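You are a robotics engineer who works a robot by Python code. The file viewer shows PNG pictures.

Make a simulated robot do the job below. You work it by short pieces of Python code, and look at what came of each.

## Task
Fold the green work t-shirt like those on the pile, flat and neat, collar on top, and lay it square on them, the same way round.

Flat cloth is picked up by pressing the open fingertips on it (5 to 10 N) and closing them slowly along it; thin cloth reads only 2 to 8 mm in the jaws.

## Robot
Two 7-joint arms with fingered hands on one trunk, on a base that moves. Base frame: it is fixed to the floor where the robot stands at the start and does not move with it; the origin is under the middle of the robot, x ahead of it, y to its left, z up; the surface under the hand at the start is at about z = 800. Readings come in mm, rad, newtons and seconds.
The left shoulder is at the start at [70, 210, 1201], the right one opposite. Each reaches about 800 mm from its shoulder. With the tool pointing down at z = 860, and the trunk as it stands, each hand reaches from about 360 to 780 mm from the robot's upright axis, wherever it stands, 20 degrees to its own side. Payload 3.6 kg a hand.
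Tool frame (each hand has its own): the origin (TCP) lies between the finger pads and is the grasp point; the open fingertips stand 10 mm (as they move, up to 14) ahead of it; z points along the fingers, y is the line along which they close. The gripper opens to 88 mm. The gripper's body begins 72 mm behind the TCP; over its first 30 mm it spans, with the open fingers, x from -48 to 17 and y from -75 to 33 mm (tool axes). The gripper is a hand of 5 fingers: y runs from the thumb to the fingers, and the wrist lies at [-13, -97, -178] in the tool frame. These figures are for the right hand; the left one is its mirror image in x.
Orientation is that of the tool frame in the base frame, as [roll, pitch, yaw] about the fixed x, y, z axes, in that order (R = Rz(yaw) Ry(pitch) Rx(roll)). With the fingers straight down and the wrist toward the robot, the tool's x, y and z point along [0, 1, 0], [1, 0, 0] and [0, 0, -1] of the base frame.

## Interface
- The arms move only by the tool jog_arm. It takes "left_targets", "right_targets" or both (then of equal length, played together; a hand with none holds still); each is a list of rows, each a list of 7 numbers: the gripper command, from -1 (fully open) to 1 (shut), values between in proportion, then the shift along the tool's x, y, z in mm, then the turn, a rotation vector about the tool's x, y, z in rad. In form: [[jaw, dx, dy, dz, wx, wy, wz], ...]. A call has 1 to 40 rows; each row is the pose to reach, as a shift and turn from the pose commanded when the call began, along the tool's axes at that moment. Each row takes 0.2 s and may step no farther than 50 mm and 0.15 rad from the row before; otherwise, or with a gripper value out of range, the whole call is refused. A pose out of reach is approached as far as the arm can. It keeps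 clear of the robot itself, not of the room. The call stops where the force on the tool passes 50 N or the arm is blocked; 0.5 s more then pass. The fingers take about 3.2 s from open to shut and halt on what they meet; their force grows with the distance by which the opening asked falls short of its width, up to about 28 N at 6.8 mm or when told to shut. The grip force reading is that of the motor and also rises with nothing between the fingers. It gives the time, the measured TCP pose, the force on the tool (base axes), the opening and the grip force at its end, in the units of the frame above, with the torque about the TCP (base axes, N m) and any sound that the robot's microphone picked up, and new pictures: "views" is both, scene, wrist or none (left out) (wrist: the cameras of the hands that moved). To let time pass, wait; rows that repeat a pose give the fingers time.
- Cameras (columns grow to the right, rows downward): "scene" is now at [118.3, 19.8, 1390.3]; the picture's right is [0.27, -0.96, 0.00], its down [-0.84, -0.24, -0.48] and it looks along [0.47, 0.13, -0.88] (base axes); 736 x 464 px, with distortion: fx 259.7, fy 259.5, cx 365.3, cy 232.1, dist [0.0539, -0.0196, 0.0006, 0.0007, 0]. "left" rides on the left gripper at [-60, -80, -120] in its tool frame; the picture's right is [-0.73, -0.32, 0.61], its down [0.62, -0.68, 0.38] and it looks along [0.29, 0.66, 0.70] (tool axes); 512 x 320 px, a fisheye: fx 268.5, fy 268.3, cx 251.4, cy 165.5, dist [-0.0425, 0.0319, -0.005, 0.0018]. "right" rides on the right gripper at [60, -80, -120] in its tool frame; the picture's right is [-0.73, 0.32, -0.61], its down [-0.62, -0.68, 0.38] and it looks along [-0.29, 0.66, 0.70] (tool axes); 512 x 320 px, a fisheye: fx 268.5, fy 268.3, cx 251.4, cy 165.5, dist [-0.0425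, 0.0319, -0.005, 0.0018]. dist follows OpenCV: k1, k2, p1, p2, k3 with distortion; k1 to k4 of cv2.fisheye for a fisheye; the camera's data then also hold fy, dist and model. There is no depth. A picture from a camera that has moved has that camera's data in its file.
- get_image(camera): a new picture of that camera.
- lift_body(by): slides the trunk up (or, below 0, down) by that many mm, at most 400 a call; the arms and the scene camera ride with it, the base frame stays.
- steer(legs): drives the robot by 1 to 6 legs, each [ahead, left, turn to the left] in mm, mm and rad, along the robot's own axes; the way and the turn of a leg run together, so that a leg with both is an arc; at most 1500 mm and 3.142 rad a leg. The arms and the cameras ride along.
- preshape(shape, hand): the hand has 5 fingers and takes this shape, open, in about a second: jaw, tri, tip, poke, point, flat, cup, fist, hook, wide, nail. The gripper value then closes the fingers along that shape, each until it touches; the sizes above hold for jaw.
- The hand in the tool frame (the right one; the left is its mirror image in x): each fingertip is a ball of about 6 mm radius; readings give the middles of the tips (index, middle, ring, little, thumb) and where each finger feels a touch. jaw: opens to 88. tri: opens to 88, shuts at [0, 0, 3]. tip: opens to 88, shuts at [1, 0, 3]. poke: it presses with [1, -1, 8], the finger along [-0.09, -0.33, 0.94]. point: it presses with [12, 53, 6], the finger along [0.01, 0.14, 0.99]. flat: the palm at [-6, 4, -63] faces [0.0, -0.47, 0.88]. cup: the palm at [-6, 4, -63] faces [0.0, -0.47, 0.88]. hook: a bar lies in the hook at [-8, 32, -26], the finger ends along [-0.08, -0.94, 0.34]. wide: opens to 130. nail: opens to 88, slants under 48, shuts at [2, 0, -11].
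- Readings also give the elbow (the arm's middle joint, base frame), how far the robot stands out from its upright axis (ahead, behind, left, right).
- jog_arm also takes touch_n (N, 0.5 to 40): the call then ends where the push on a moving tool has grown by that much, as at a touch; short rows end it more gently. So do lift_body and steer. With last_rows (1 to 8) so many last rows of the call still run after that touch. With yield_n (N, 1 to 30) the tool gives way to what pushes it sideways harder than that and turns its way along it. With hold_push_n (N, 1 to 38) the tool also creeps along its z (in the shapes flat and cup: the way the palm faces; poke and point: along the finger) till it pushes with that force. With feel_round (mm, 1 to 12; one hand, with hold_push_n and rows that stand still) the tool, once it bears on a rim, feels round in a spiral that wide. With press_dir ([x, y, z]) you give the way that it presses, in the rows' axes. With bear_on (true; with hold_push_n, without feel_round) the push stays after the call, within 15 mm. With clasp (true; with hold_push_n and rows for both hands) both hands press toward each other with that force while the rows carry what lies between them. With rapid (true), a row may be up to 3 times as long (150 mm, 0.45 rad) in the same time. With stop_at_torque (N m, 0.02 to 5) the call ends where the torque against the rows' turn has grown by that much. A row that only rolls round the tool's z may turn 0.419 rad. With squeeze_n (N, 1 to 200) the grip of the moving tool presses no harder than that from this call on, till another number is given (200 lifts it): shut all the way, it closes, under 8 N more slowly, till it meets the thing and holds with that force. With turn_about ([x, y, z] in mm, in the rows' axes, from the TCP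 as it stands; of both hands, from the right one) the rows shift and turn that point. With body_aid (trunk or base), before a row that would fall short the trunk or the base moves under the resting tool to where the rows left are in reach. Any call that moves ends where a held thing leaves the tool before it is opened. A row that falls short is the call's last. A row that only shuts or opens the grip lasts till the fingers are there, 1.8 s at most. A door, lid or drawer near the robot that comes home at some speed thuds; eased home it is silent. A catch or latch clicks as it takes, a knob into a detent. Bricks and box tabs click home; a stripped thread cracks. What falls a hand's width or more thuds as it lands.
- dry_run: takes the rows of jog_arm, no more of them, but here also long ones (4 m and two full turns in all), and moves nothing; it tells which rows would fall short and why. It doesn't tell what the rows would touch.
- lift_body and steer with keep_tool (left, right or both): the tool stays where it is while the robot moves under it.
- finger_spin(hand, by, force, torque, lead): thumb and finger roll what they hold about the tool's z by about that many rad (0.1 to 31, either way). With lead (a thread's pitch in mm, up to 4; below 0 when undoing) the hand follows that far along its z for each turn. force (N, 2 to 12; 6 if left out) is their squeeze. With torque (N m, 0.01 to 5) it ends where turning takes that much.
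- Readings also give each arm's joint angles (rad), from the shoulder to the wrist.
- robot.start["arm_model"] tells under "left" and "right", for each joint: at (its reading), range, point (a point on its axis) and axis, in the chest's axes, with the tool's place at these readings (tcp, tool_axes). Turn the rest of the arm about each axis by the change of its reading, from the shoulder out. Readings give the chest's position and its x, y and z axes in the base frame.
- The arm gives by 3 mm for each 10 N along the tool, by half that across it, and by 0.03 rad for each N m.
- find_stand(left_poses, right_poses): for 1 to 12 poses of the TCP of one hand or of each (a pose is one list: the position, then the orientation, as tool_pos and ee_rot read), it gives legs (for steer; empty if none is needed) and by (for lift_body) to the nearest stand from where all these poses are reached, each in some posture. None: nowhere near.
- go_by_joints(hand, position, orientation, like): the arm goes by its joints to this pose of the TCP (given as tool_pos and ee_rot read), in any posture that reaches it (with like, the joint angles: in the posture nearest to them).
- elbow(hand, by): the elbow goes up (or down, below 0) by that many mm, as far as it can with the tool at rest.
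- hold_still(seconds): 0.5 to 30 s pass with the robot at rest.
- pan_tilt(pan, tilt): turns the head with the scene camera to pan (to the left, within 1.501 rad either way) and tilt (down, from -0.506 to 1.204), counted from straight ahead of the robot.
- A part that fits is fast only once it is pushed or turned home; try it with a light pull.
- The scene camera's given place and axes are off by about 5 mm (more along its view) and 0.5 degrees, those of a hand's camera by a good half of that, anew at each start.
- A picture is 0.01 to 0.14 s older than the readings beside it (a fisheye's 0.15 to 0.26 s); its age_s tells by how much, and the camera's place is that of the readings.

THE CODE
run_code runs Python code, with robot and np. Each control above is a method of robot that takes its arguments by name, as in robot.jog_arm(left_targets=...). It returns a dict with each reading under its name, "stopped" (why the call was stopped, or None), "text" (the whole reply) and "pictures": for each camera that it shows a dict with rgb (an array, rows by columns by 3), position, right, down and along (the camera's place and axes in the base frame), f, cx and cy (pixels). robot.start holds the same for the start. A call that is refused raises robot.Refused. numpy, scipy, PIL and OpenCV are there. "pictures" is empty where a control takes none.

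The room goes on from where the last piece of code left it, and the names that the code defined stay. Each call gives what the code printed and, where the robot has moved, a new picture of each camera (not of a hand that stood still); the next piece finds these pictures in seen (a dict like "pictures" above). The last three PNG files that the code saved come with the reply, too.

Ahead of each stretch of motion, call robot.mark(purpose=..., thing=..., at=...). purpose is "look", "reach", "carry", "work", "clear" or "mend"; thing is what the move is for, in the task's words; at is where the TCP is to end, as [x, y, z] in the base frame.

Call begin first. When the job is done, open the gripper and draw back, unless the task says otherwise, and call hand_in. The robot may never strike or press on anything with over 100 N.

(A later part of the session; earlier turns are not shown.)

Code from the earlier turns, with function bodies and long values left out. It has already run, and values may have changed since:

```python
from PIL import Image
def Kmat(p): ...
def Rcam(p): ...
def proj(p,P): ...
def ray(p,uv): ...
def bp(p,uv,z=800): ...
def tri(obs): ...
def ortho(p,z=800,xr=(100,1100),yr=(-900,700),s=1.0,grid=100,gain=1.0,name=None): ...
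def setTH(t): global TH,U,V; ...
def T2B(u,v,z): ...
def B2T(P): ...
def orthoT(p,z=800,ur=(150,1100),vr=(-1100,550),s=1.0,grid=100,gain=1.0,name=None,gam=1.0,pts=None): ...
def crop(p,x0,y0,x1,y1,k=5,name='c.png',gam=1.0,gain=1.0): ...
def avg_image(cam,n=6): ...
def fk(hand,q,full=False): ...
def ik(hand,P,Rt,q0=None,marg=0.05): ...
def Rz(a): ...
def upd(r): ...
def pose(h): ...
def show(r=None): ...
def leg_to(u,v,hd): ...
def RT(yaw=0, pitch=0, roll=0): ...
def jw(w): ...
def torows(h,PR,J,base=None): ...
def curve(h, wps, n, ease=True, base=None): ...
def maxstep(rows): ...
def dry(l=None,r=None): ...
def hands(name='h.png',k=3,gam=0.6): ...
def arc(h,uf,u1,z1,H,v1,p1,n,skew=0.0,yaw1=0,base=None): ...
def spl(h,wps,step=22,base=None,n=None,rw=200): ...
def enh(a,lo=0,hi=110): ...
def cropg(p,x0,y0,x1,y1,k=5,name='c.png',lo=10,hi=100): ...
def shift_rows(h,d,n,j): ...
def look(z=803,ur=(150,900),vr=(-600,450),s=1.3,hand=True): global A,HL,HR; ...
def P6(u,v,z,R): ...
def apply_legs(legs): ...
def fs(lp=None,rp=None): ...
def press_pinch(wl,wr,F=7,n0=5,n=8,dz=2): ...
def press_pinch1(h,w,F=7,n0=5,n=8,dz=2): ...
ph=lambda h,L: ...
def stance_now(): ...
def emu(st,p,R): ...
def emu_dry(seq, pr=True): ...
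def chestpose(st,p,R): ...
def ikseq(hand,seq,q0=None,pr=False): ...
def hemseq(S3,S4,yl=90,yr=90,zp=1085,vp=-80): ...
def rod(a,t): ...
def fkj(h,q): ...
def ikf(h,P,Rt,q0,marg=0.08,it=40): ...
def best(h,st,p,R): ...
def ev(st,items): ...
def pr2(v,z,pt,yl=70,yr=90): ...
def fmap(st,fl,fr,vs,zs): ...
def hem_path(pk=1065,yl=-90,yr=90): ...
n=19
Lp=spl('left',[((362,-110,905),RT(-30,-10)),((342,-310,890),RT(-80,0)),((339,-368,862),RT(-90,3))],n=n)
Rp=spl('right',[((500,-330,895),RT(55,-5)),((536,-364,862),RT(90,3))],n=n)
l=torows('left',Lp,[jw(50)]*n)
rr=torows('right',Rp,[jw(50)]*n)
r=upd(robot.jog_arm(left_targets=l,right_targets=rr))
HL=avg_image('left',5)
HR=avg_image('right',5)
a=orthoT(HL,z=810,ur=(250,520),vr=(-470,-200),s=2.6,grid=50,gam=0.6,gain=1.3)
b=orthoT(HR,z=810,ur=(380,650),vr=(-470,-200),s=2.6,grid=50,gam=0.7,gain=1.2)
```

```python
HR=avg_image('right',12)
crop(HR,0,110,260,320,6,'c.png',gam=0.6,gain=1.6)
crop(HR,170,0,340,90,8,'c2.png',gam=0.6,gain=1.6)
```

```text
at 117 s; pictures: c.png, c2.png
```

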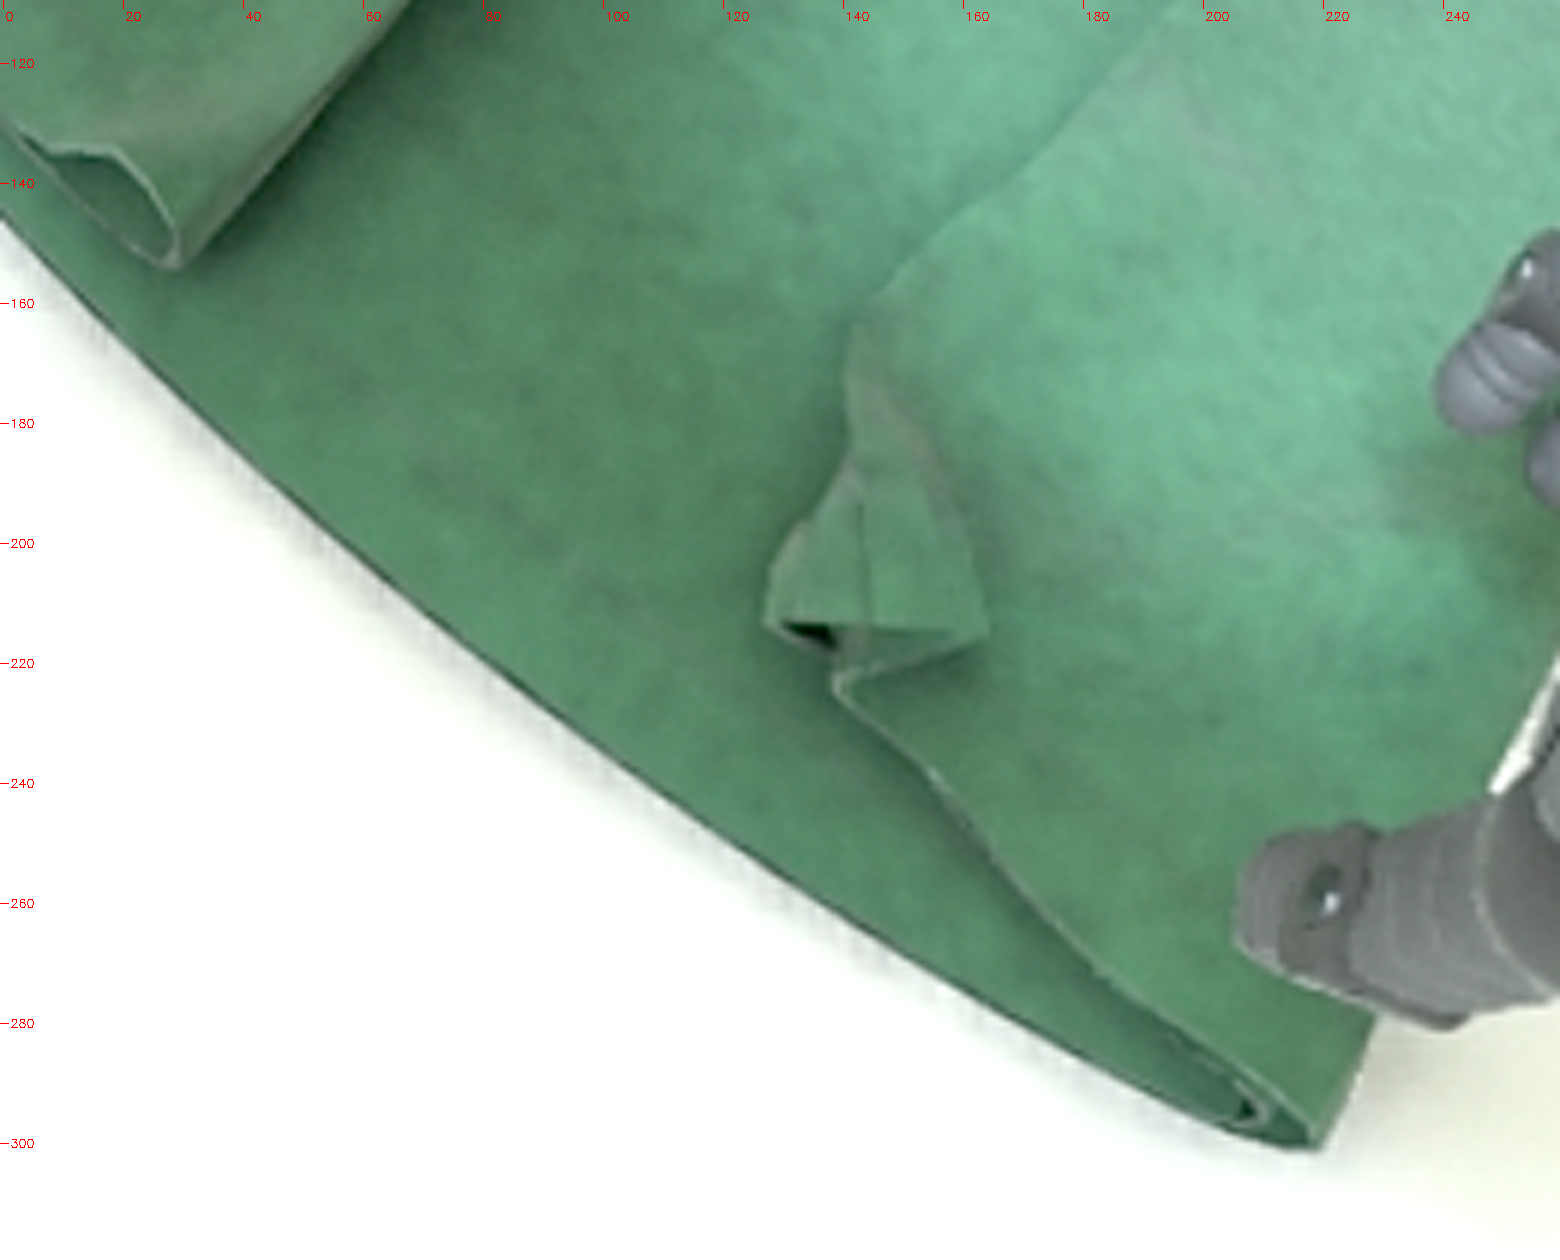

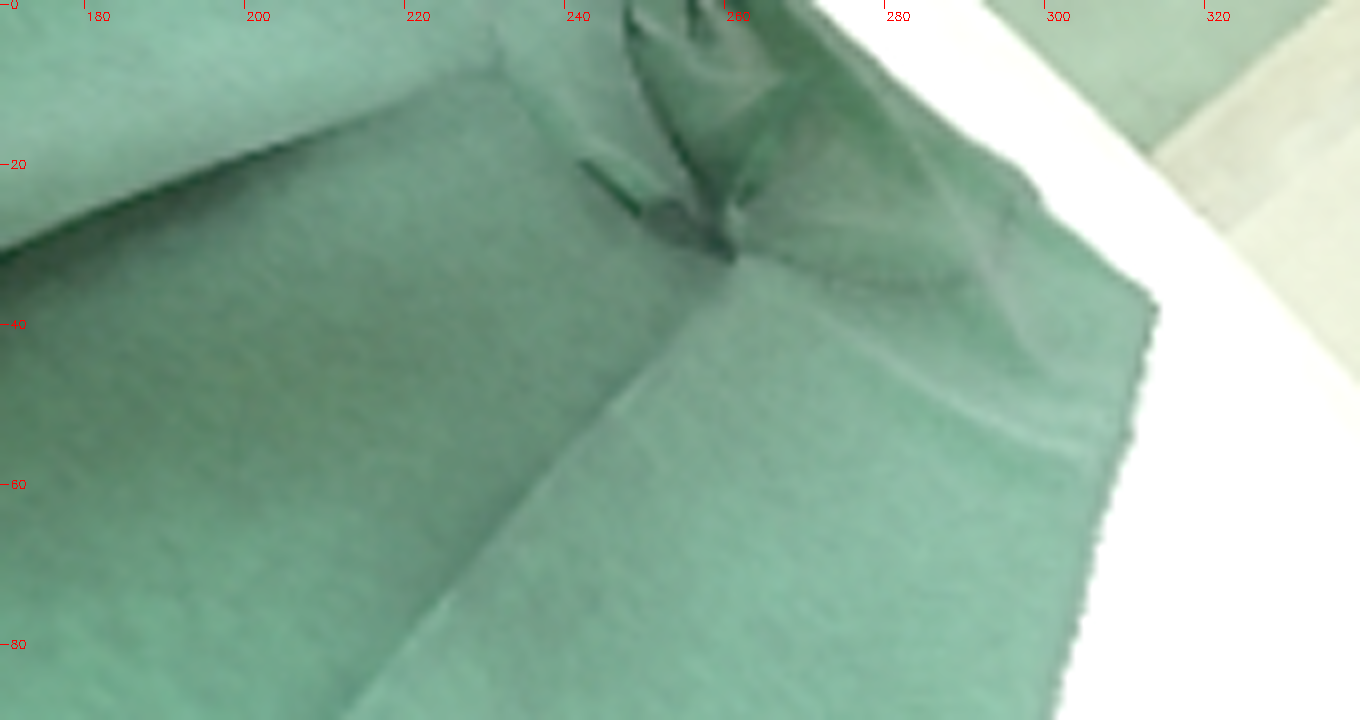

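```python
n=5
l=torows('left',spl('left',[((343,-365,818),RT(-90,3))],n=n),[jw(50)]*n)
rr=torows('right',spl('right',[((534,-361,818),RT(90,2.5))],n=n),[jw(50)]*n)
if dry(l,rr):
    r=upd(robot.jog_arm(left_targets=l,right_targets=rr));show(r)
    robot.mark(purpose='work',thing='pinch the hem corners of the green t-shirt',at=T2B(534,-361,812).tolist())
    press_pinch(50,50,F=8,n0=5,n=11)
    HL,HR=hands()
```

```text
every row is in reach
left T [ 342.1 -364.8  817.7] rot [3.087, 0.002, 0.339] F [-0.3, 0.7, 0.2] w 51.2 g 0.0 q [0.922, -0.276, -1.625, 1.279, 0.92, -0.819, 0.026]
right T [ 534.6 -360.5  818. ] rot [3.101, 0.003, -2.794] F [0.3, 0.2, 0.3] w 48.8 g 0.1 q [1.227, 0.974, -1.723, 1.255, 2.3, -1.019, -1.674]
robot T [ 37.9 -63.7] head -0.2 chest [60.5, -49.6, 1198.3] t 118.9
left T [ 341.6 -365.9  813.7] rot [3.091, 0.003, 0.338] F [-0.4, 1.9, 8.9] w 50.5 g 0.0 q [0.916, -0.288, -1.628, 1.25, 0.929, -0.81, 0.009]
right T [ 534.5 -359.6  814.1] rot [3.108, 0.005, -2.794] F [-0.1, -0.7, 8.7] w 51.2 g 0.1 q [1.216, 0.963, -1.721, 1.239, 2.297, -1.016, -1.679]
robot T [ 37.9 -63.7] head -0.2 chest [58.2, -48.8, 1198.5] t 120.6
left T [ 340.6 -366.   811.8] rot [3.081, 0.004, 0.335] F [-0.5, 0.6, 8.5] w 8.2 g 28.0 q [0.908, -0.283, -1.628, 1.251, 0.925, -0.796, 0.002]
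right T [ 533.6 -358.5  812.5] rot [3.096, 0.005, -2.794] F [-2.6, -0.2, 8.6] w 6.3 g 28.5 q [1.203, 0.96, -1.705, 1.229, 2.302, -1.023, -1.689]
robot T [ 37.9 -63.7] head -0.2 chest [57.6, -49.0, 1198.4] t 127.1
at 127 s; pictures: scene, right, left, h.png
```

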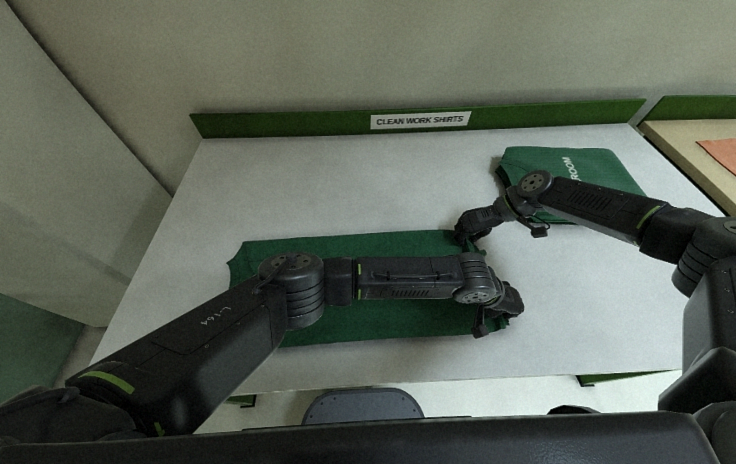

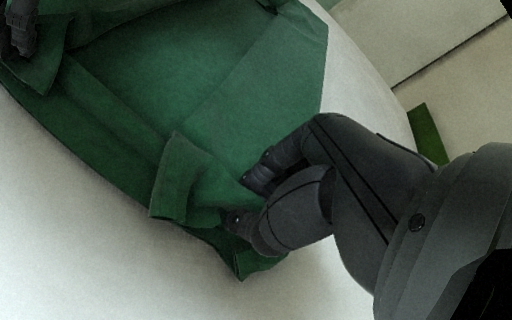

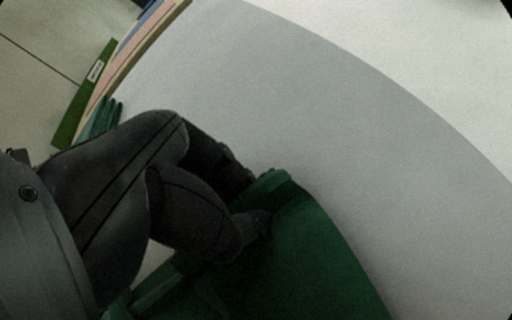

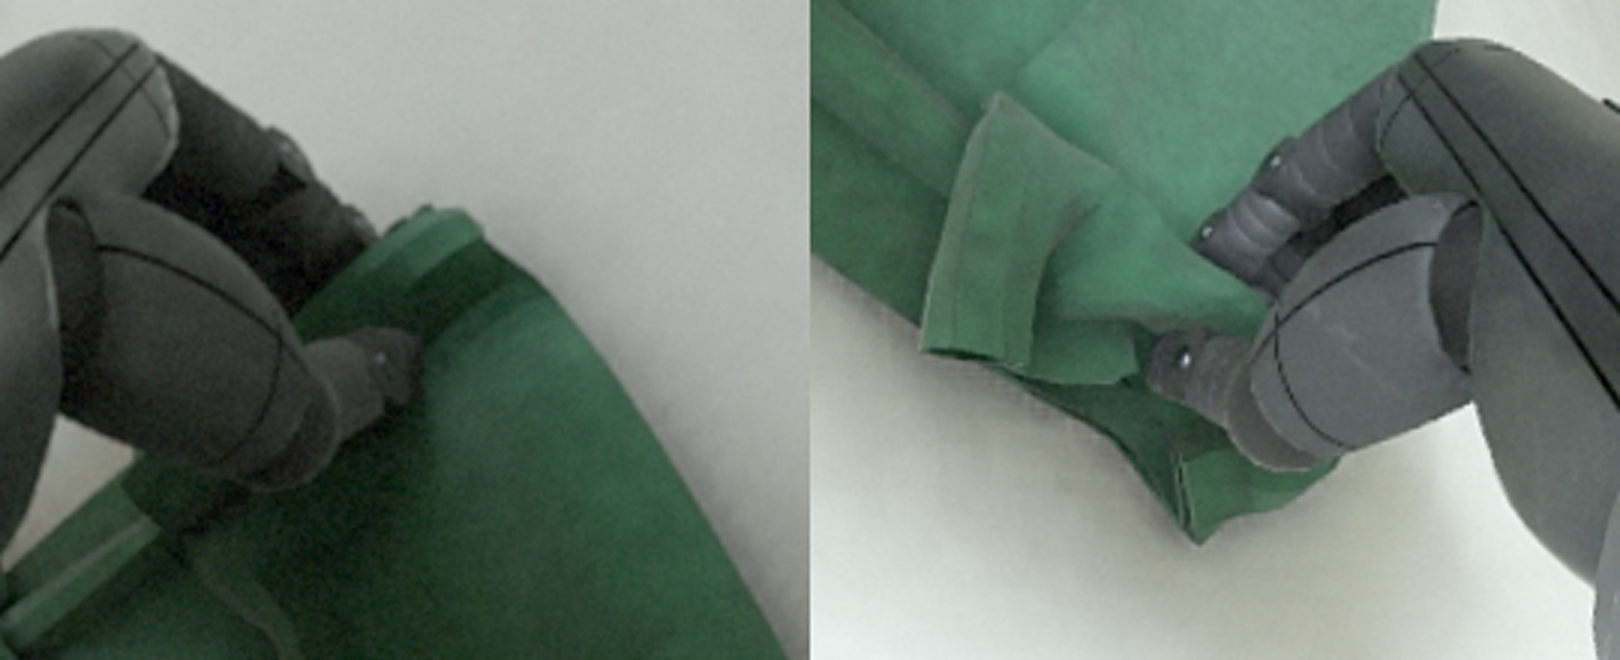

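```python
A=avg_image('scene',6)
orthoT(A,z=803,ur=(250,650),vr=(-100,400),s=2,grid=50,name='o_s.png',gam=0.65)
n=18
def hp(K,n):
    Lp=spl('left',[((341,v,z),RT(-90,a)) for v,z,a,b in K],n=n)
    Rp=spl('right',[((535,v,z),RT(90,b)) for v,z,a,b in K],n=n)
    return torows('left',Lp,[1]*n),torows('right',Rp,[1]*n)
l,rr=hp([(-335,856,5,3),(-230,960,15,5),(-100,1062,25,8)],n)
print(maxstep(l),maxstep(rr))
if dry(l,rr):
    robot.mark(purpose='work',thing='fold the hem of the green t-shirt up to the collar',at=T2B(535,-100,1062).tolist())
    r=upd(robot.jog_arm(left_targets=l,right_targets=rr));show(r)
    A=avg_image('scene',6)
    crop(A,160,130,560,400,3,'c.png',gam=0.6)
```

```text
(np.float64(24.5), np.float64(0.029)) (np.float64(24.4), np.float64(0.008))
every row is in reach
left T [ 341.8 -101.3 1059.4] rot [2.714, -0.003, 0.342] F [-0.1, 1.7, -0.5] w 4.0 g 27.8 q [1.101, 0.773, -1.15, 2.452, 1.389, -0.799, 0.021]
right T [ 537.3 -100.6 1055.7] rot [3.009, -0.005, -2.802] F [-1.2, -0.9, -0.7] w 4.6 g 28.4 q [1.693, 0.681, -1.663, 1.67, 2.175, -0.927, -0.768]
robot T [ 37.9 -63.7] head -0.2 chest [60.0, -47.3, 1196.6] t 132.0
at 133 s; pictures: scene, right, left, o_s.png, c.png
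```

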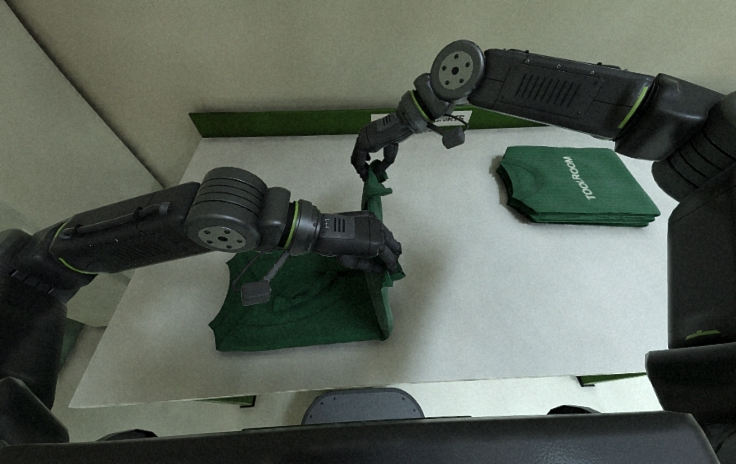

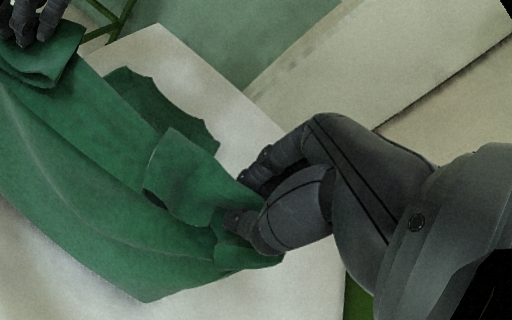

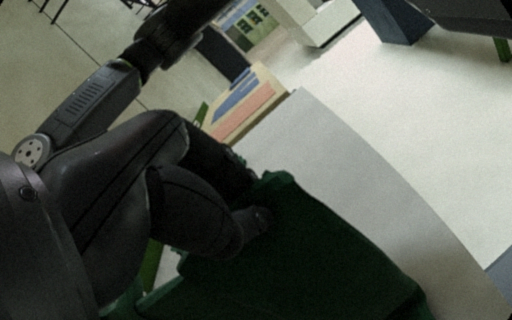

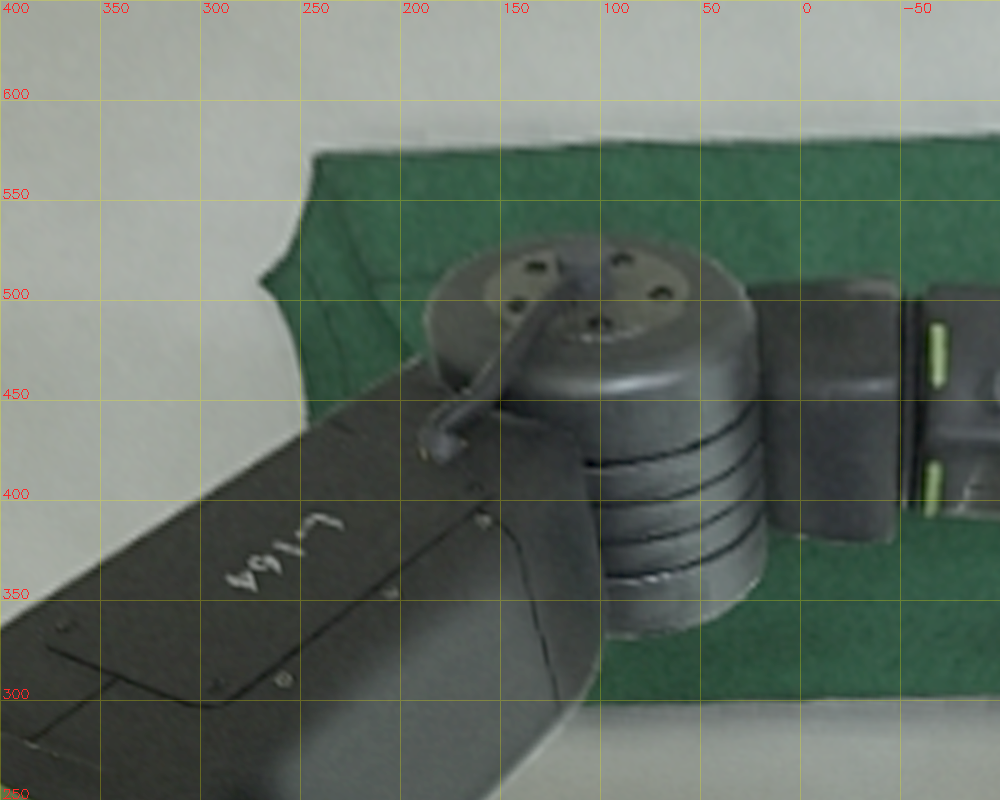

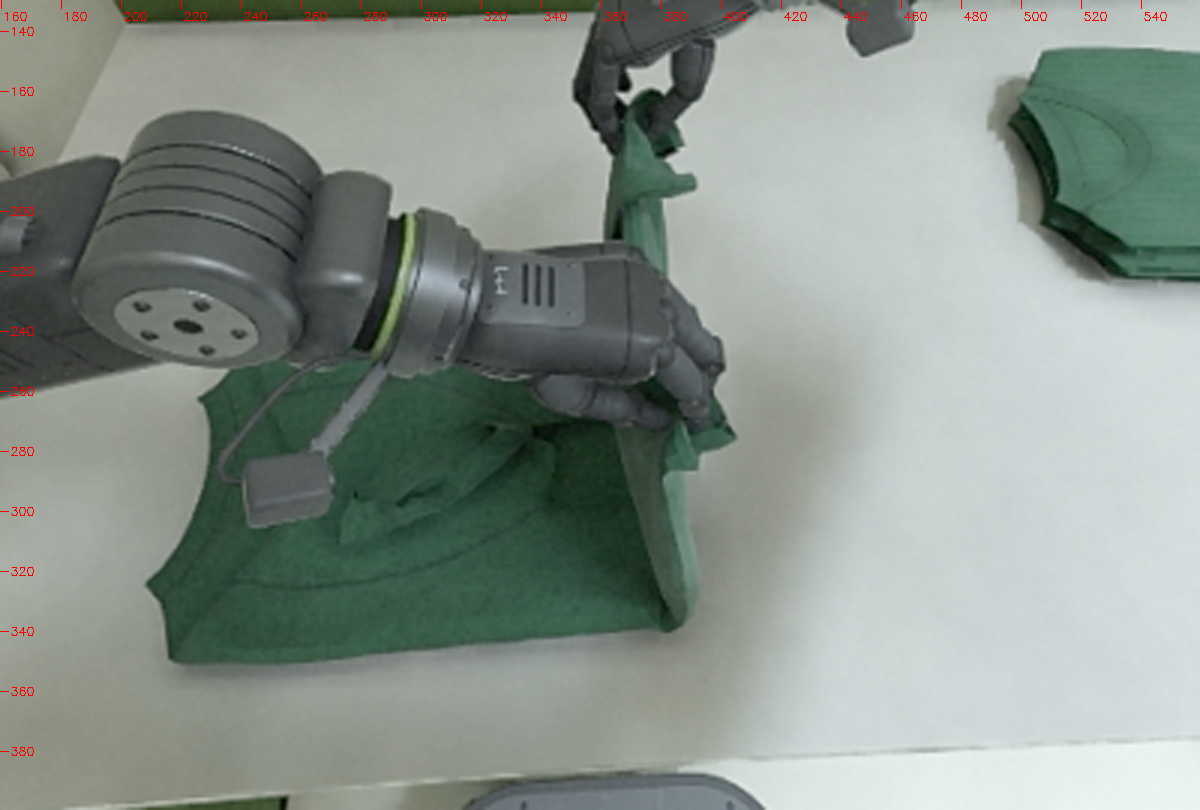

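```python
n=18
K=[(-70,1045,24,6,-1),(20,958,18,0,-5),(122,852,12,-8,-9)]
Lp=spl('left',[((341+du,v,z),RT(-90,a)) for v,z,a,b,du in K],n=n)
Rp=spl('right',[((535+du,v+4,z),RT(90,b)) for v,z,a,b,du in K],n=n)
l=torows('left',Lp,[1]*n);rr=torows('right',Rp,[1]*n)
if dry(l,rr):
    robot.mark(purpose='work',thing='fold the hem of the green t-shirt up to the collar',at=T2B(526,126,852).tolist())
    r=upd(robot.jog_arm(left_targets=l,right_targets=rr));show(r)
    look(z=815,ur=(220,680),vr=(-250,400),s=2)
```

```text
every row is in reach
left T [333.3 121.5 851.2] rot [2.929, 0.0, 0.335] F [0.3, 0.9, 0.6] w 3.3 g 27.8 q [0.586, 1.384, -1.248, 2.199, 1.93, -0.639, -1.281]
right T [527.4 127.1 853. ] rot [-3.005, 0.002, -2.803] F [-0.5, -1.0, 0.5] w 2.6 g 28.1 q [1.314, -0.19, -1.744, 0.908, 1.714, -0.867, -0.565]
robot T [ 37.9 -63.7] head -0.2 chest [58.7, -45.3, 1199.5] t 137.9
at 141 s; pictures: scene, right, left, o_s.png, h.png
```

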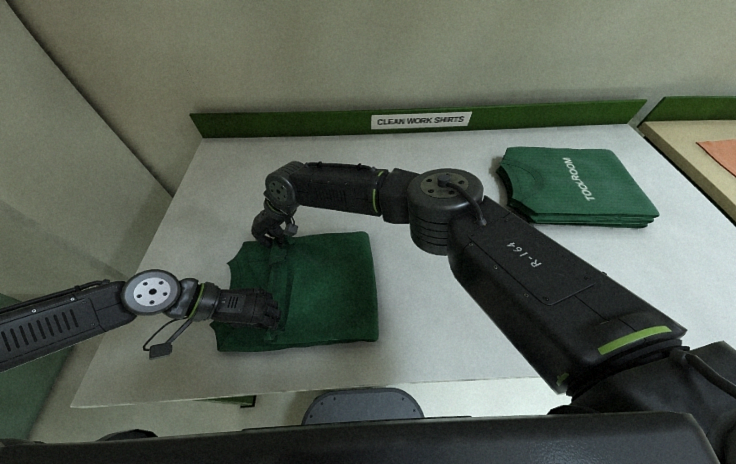

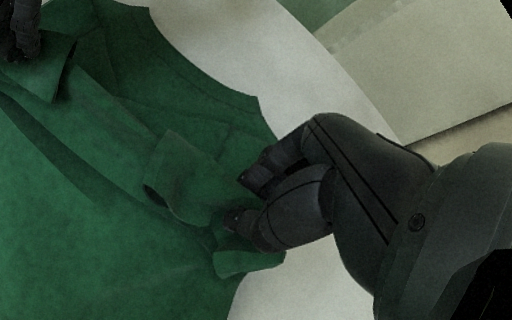

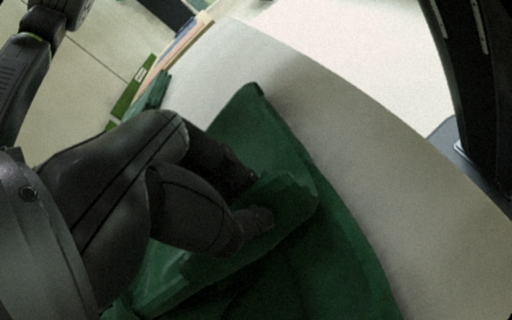

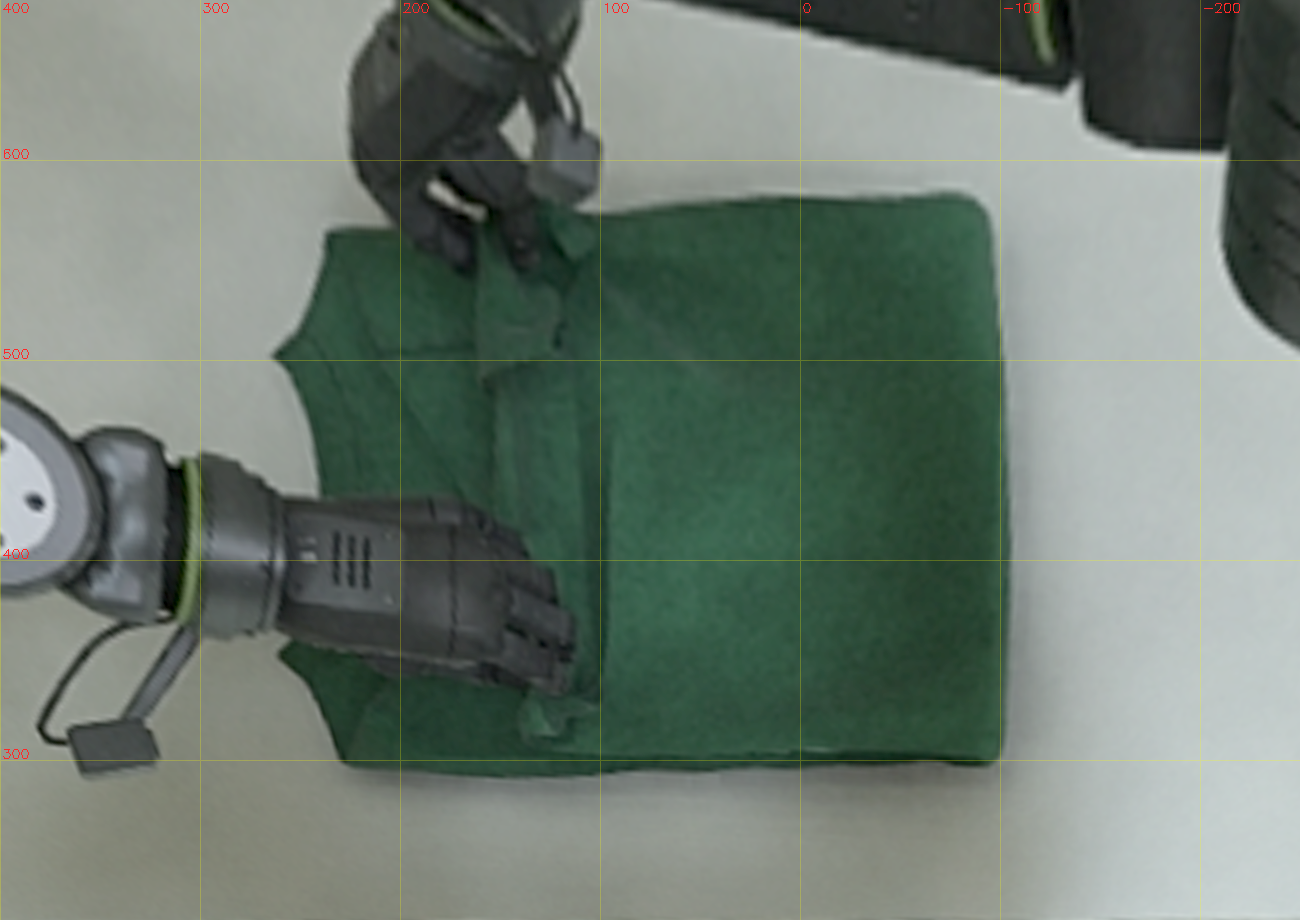

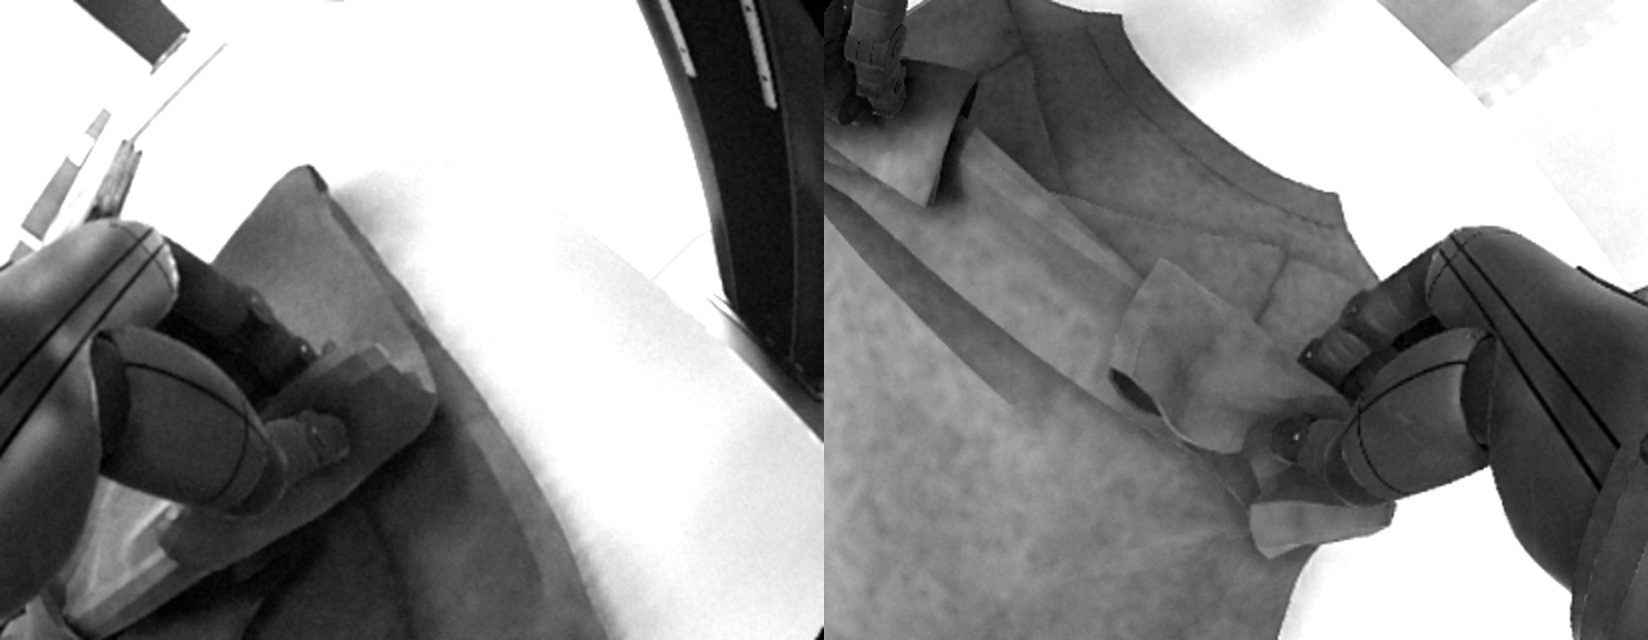

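```python
n=6
for a,b,ro in ((38,-30,0),(38,-30,-15),(38,-22,-15),(38,-15,-10),(38,-8,0)):
    Lp=spl('left',[((330,152,842),RT(-90,a))],n=n)
    Rp=spl('right',[((523,153,843),RT(90,b,ro))],n=n)
    l=torows('left',Lp,[1]*n);rr=torows('right',Rp,[1]*n)
    print(a,b,ro,B2T(Rp[-1][1][:,2]).round(2),maxstep(l),maxstep(rr))
    if dry(l,rr):break
```

```text
38 -30 0 [-0.   -0.5  -0.87] (np.float64(6.3), np.float64(0.088)) (np.float64(5.5), np.float64(0.076))
right hand would fall short: row 4, 5, 6 (row 4: joint 2 at its end (1 is at the shoulder); short by 7.0 mm and 0.087 rad; no clear posture reaches the last pose from here; it does with the base 71.0 mm ahead and 71.0 to the left; it does with the tool turned by [0.454, -0.175, 0.192] rad about the base axes; with body_aid the robot looks for a place from which the rows are in reach)
38 -30 -15 [ 0.26 -0.48 -0.84] (np.float64(6.3), np.float64(0.088)) (np.float64(5.5), np.float64(0.091))
right hand would fall short: row 5, 6 (row 5: joint 2 at its end (1 is at the shoulder); short by 7.0 mm and 0.105 rad; no clear posture reaches the last pose from here; it does with the base 71.0 mm ahead and 71.0 to the left; it does with the tool turned by [0.209, -0.07, 0.14] rad about the base axes; with body_aid the robot looks for a place from which the rows are in reach)
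38 -22 -15 [ 0.26 -0.36 -0.9 ] (np.float64(6.3), np.float64(0.088)) (np.float64(5.5), np.float64(0.07))
every row is in reach
at 141 s; pictures: scene
```

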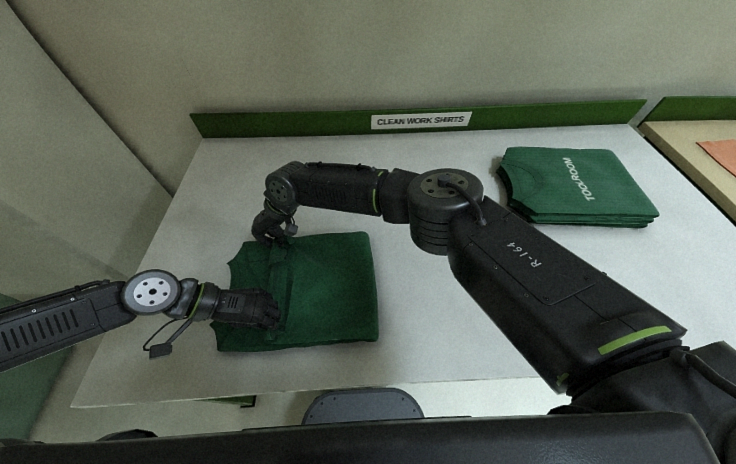

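```python
r=upd(robot.jog_arm(left_targets=l,right_targets=rr));show(r)
look(z=815,ur=(220,680),vr=(-250,400),s=2)
```

```text
left T [330.3 151.8 841.6] rot [2.473, -0.003, 0.344] F [-0.3, 1.5, -1.0] w 2.6 g 27.6 q [0.316, 1.361, -1.133, 1.845, 2.82, -0.93, -2.239]
right T [523.2 153.1 844.2] rot [-2.747, 0.243, -2.702] F [0.0, 0.2, -0.6] w 2.6 g 28.0 q [1.255, -0.394, -1.705, 0.794, 1.244, -1.03, -0.429]
robot T [ 37.9 -63.7] head -0.2 chest [58.3, -44.8, 1199.0] t 142.5
at 146 s; pictures: scene, right, left, o_s.png, h.png
```

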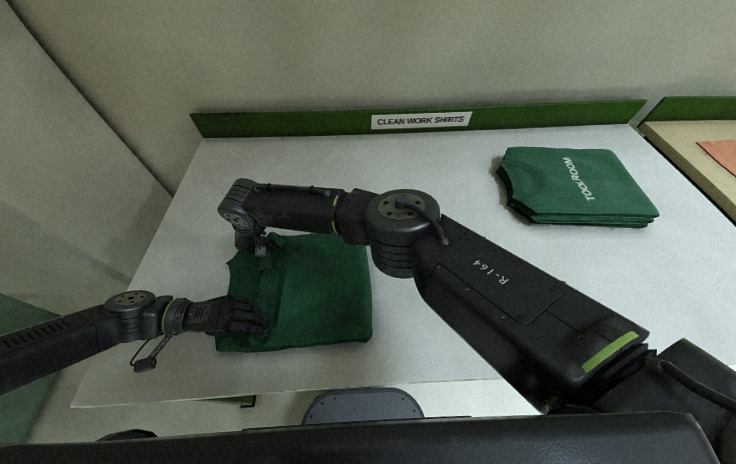

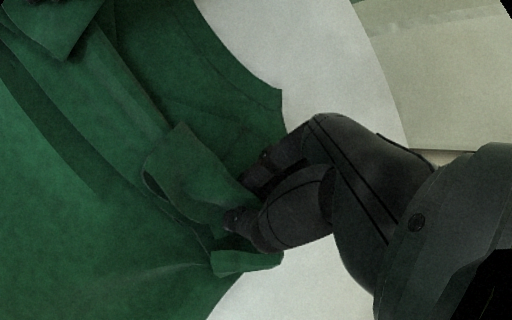

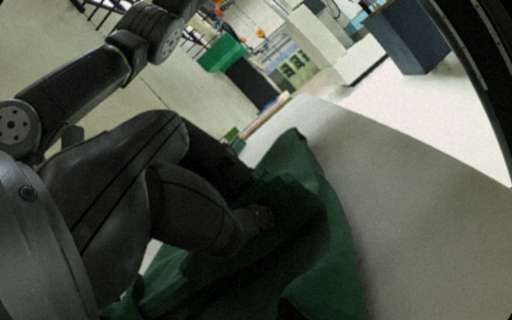

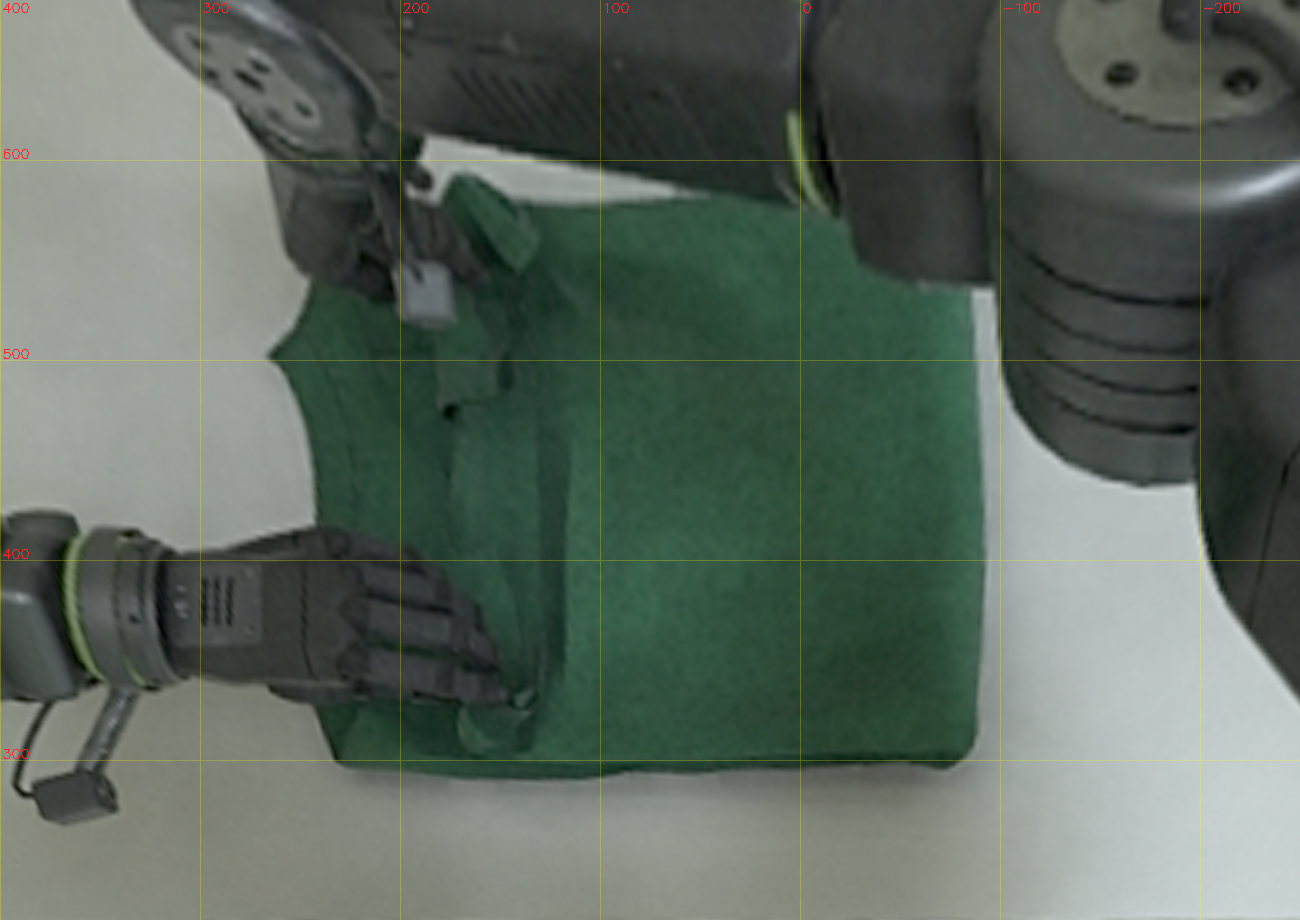

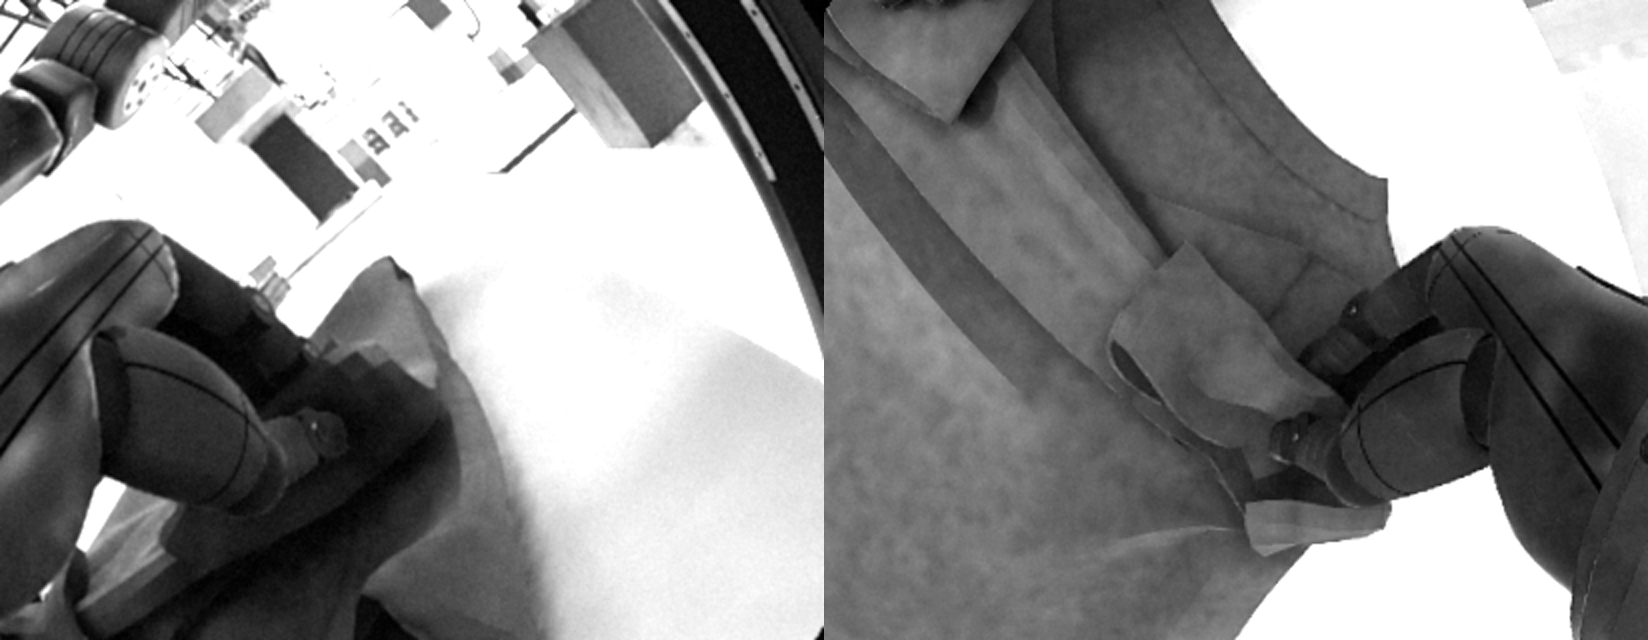

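```python
for b,ro in ((-16,-15),(-10,-15),(-5,-12),(0,-10)):
    KL=[(330,159,842,38,0),(330,167,842,38,0),(330,173,842,38,0),(330,173,843,38,10),(330,173,846,36,18),(330,174,849,33,26),(330,175,853,29,34),(330,177,858,24,42),(332,178,870,18,48),(336,176,888,12,50),(342,170,905,6,50)]
    KR=[(523,160,844,(-22*2+b)/3,0),(523,168,844,(-22+2*b)/3,0),(523,174,844,b,0),(523,174,844,b,10),(523,174,846,b,18),(523,174,848,b,26),(523,175,851,b,34),(523,176,856,b,42),(523,176,868,b*.7,48),(523,172,886,b*.4,50),(523,165,905,0,50)]
    Lp=[(T2B(u,v,z),RT(-90,p)) for u,v,z,p,w in KL];Rp=[(T2B(u,v,z),RT(90,p,ro)) for u,v,z,p,w in KR]
    l=torows('left',Lp,[jw(k[4]) for k in KL]);rr=torows('right',Rp,[jw(k[4]) for k in KR])
    print(b,ro,maxstep(l),maxstep(rr))
    if dry(l,rr):
        robot.mark(purpose='clear',thing='hem of the green t-shirt',at=T2B(523,165,905).tolist())
        r=upd(robot.jog_arm(left_targets=l,right_targets=rr));show(r)
        look(z=815,ur=(220,680),vr=(-250,400),s=2)
        break
```

```text
-16 -15 (np.float64(19.0), np.float64(0.105)) (np.float64(20.2), np.float64(0.112))
right hand would fall short: row 1, 2, 3, 4, 5, 6, 7 (row 1: the arm would meet the robot's body; short by 5.0 mm and 0.017 rad; another posture of the arm reaches the last pose; with body_aid the robot looks for a place from which the rows are in reach)
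-10 -15 (np.float64(19.0), np.float64(0.105)) (np.float64(20.2), np.float64(0.07))
every row is in reach
left T [342.  170.2 905.5] rot [3.042, 0.002, 0.337] F [-0.3, 0.8, 0.3] w 47.9 g 0.1 q [0.538, 1.546, -1.0, 2.265, 1.981, -0.815, -1.21]
right T [523.5 164.8 904.7] rot [-3.138, 0.262, -2.8] F [0.0, 1.3, -1.7] w 49.8 g 0.2 q [1.223, -0.122, -1.504, 1.215, 1.136, -0.866, -0.305]
robot T [ 37.9 -63.7] head -0.2 chest [58.6, -45.3, 1198.1] t 151.1
at 151 s; pictures: scene, right, left, o_s.png, h.png
```

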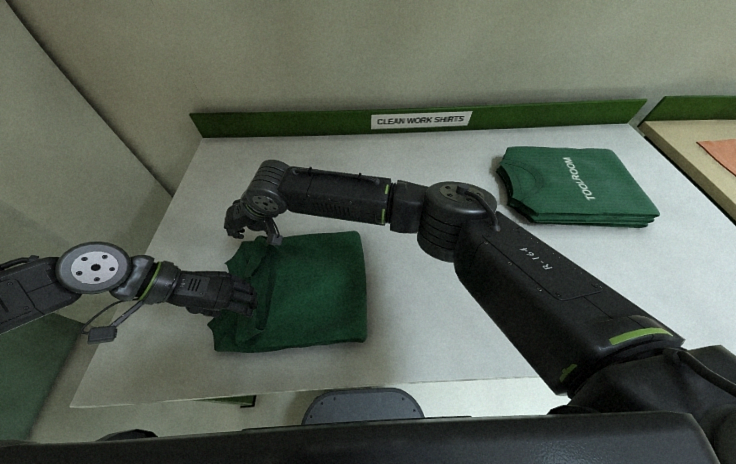

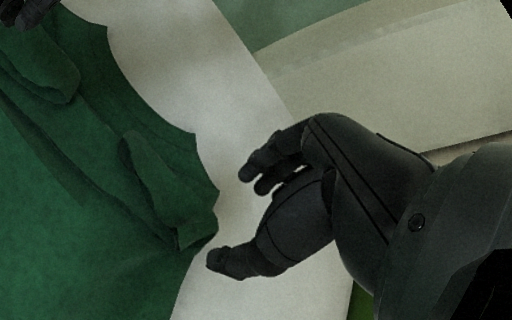

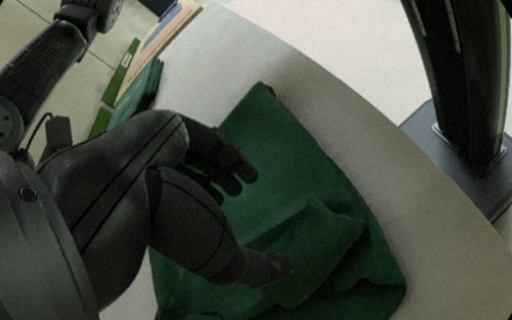

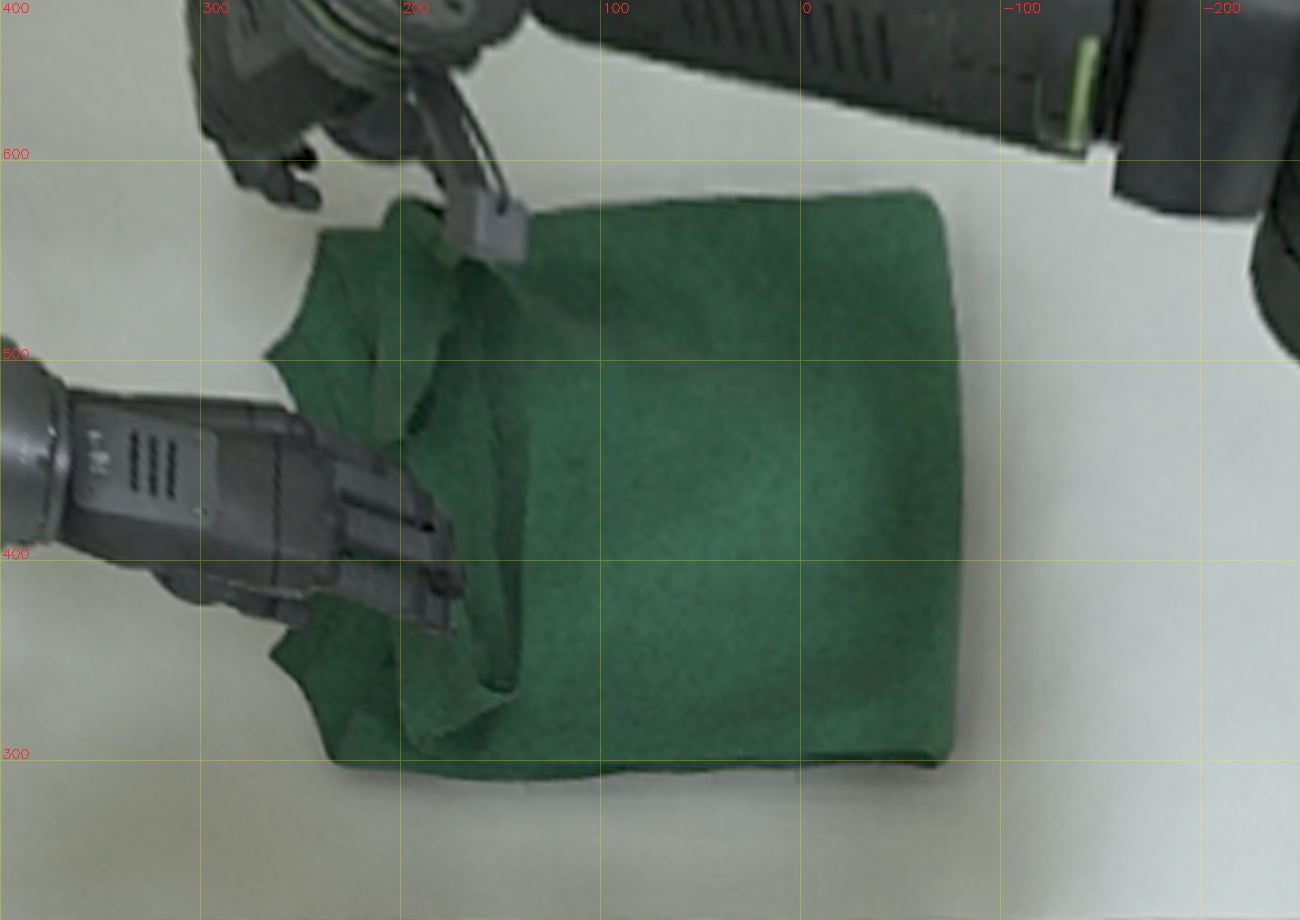

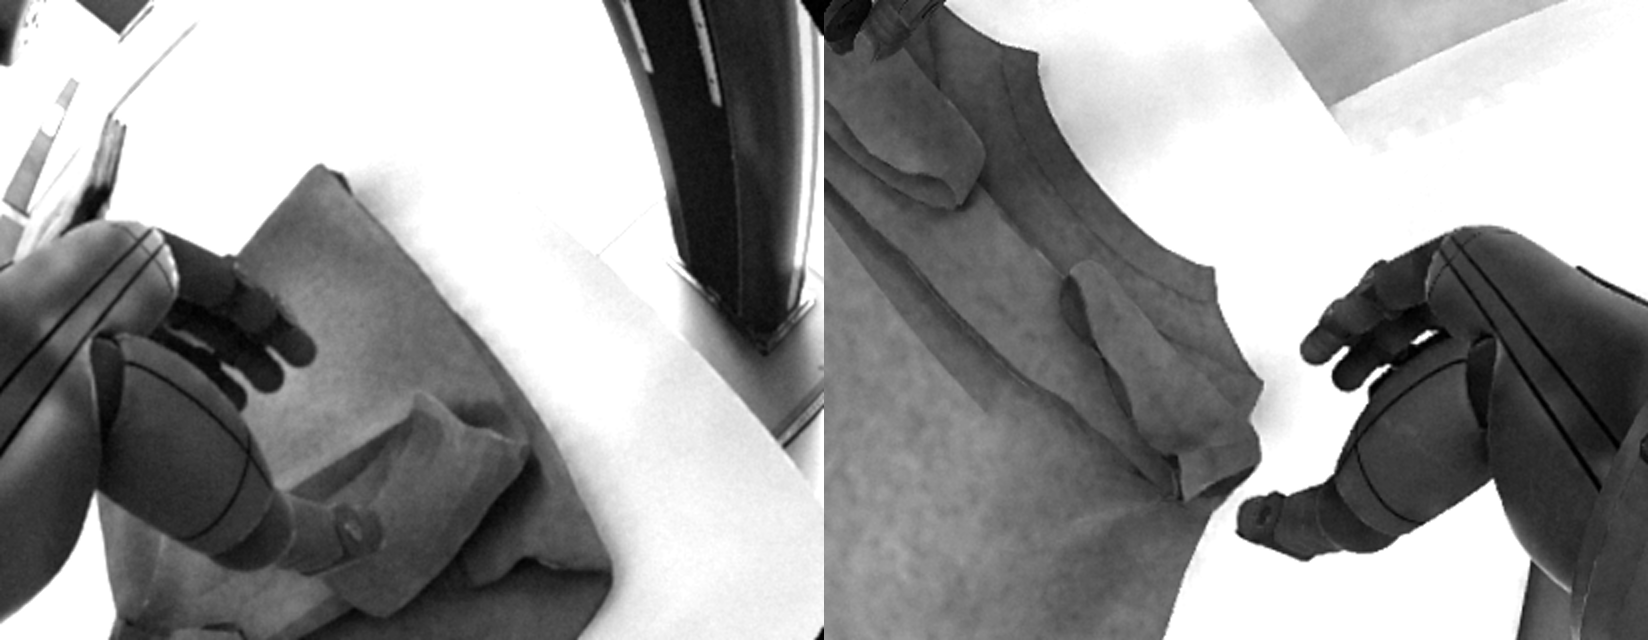

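```python
HL=avg_image('left',10);HR=avg_image('right',10);A=avg_image('scene',12)
crop(HL,200,150,420,320,6,'c.png',gam=0.55,gain=1.8)
crop(HR,0,0,260,290,4,'c2.png',gam=0.55,gain=1.8)
crop(A,200,220,380,360,7,'c3.png',gam=0.55,gain=1.8)
```

```text
at 151 s; pictures: c.png, c2.png, c3.png
```

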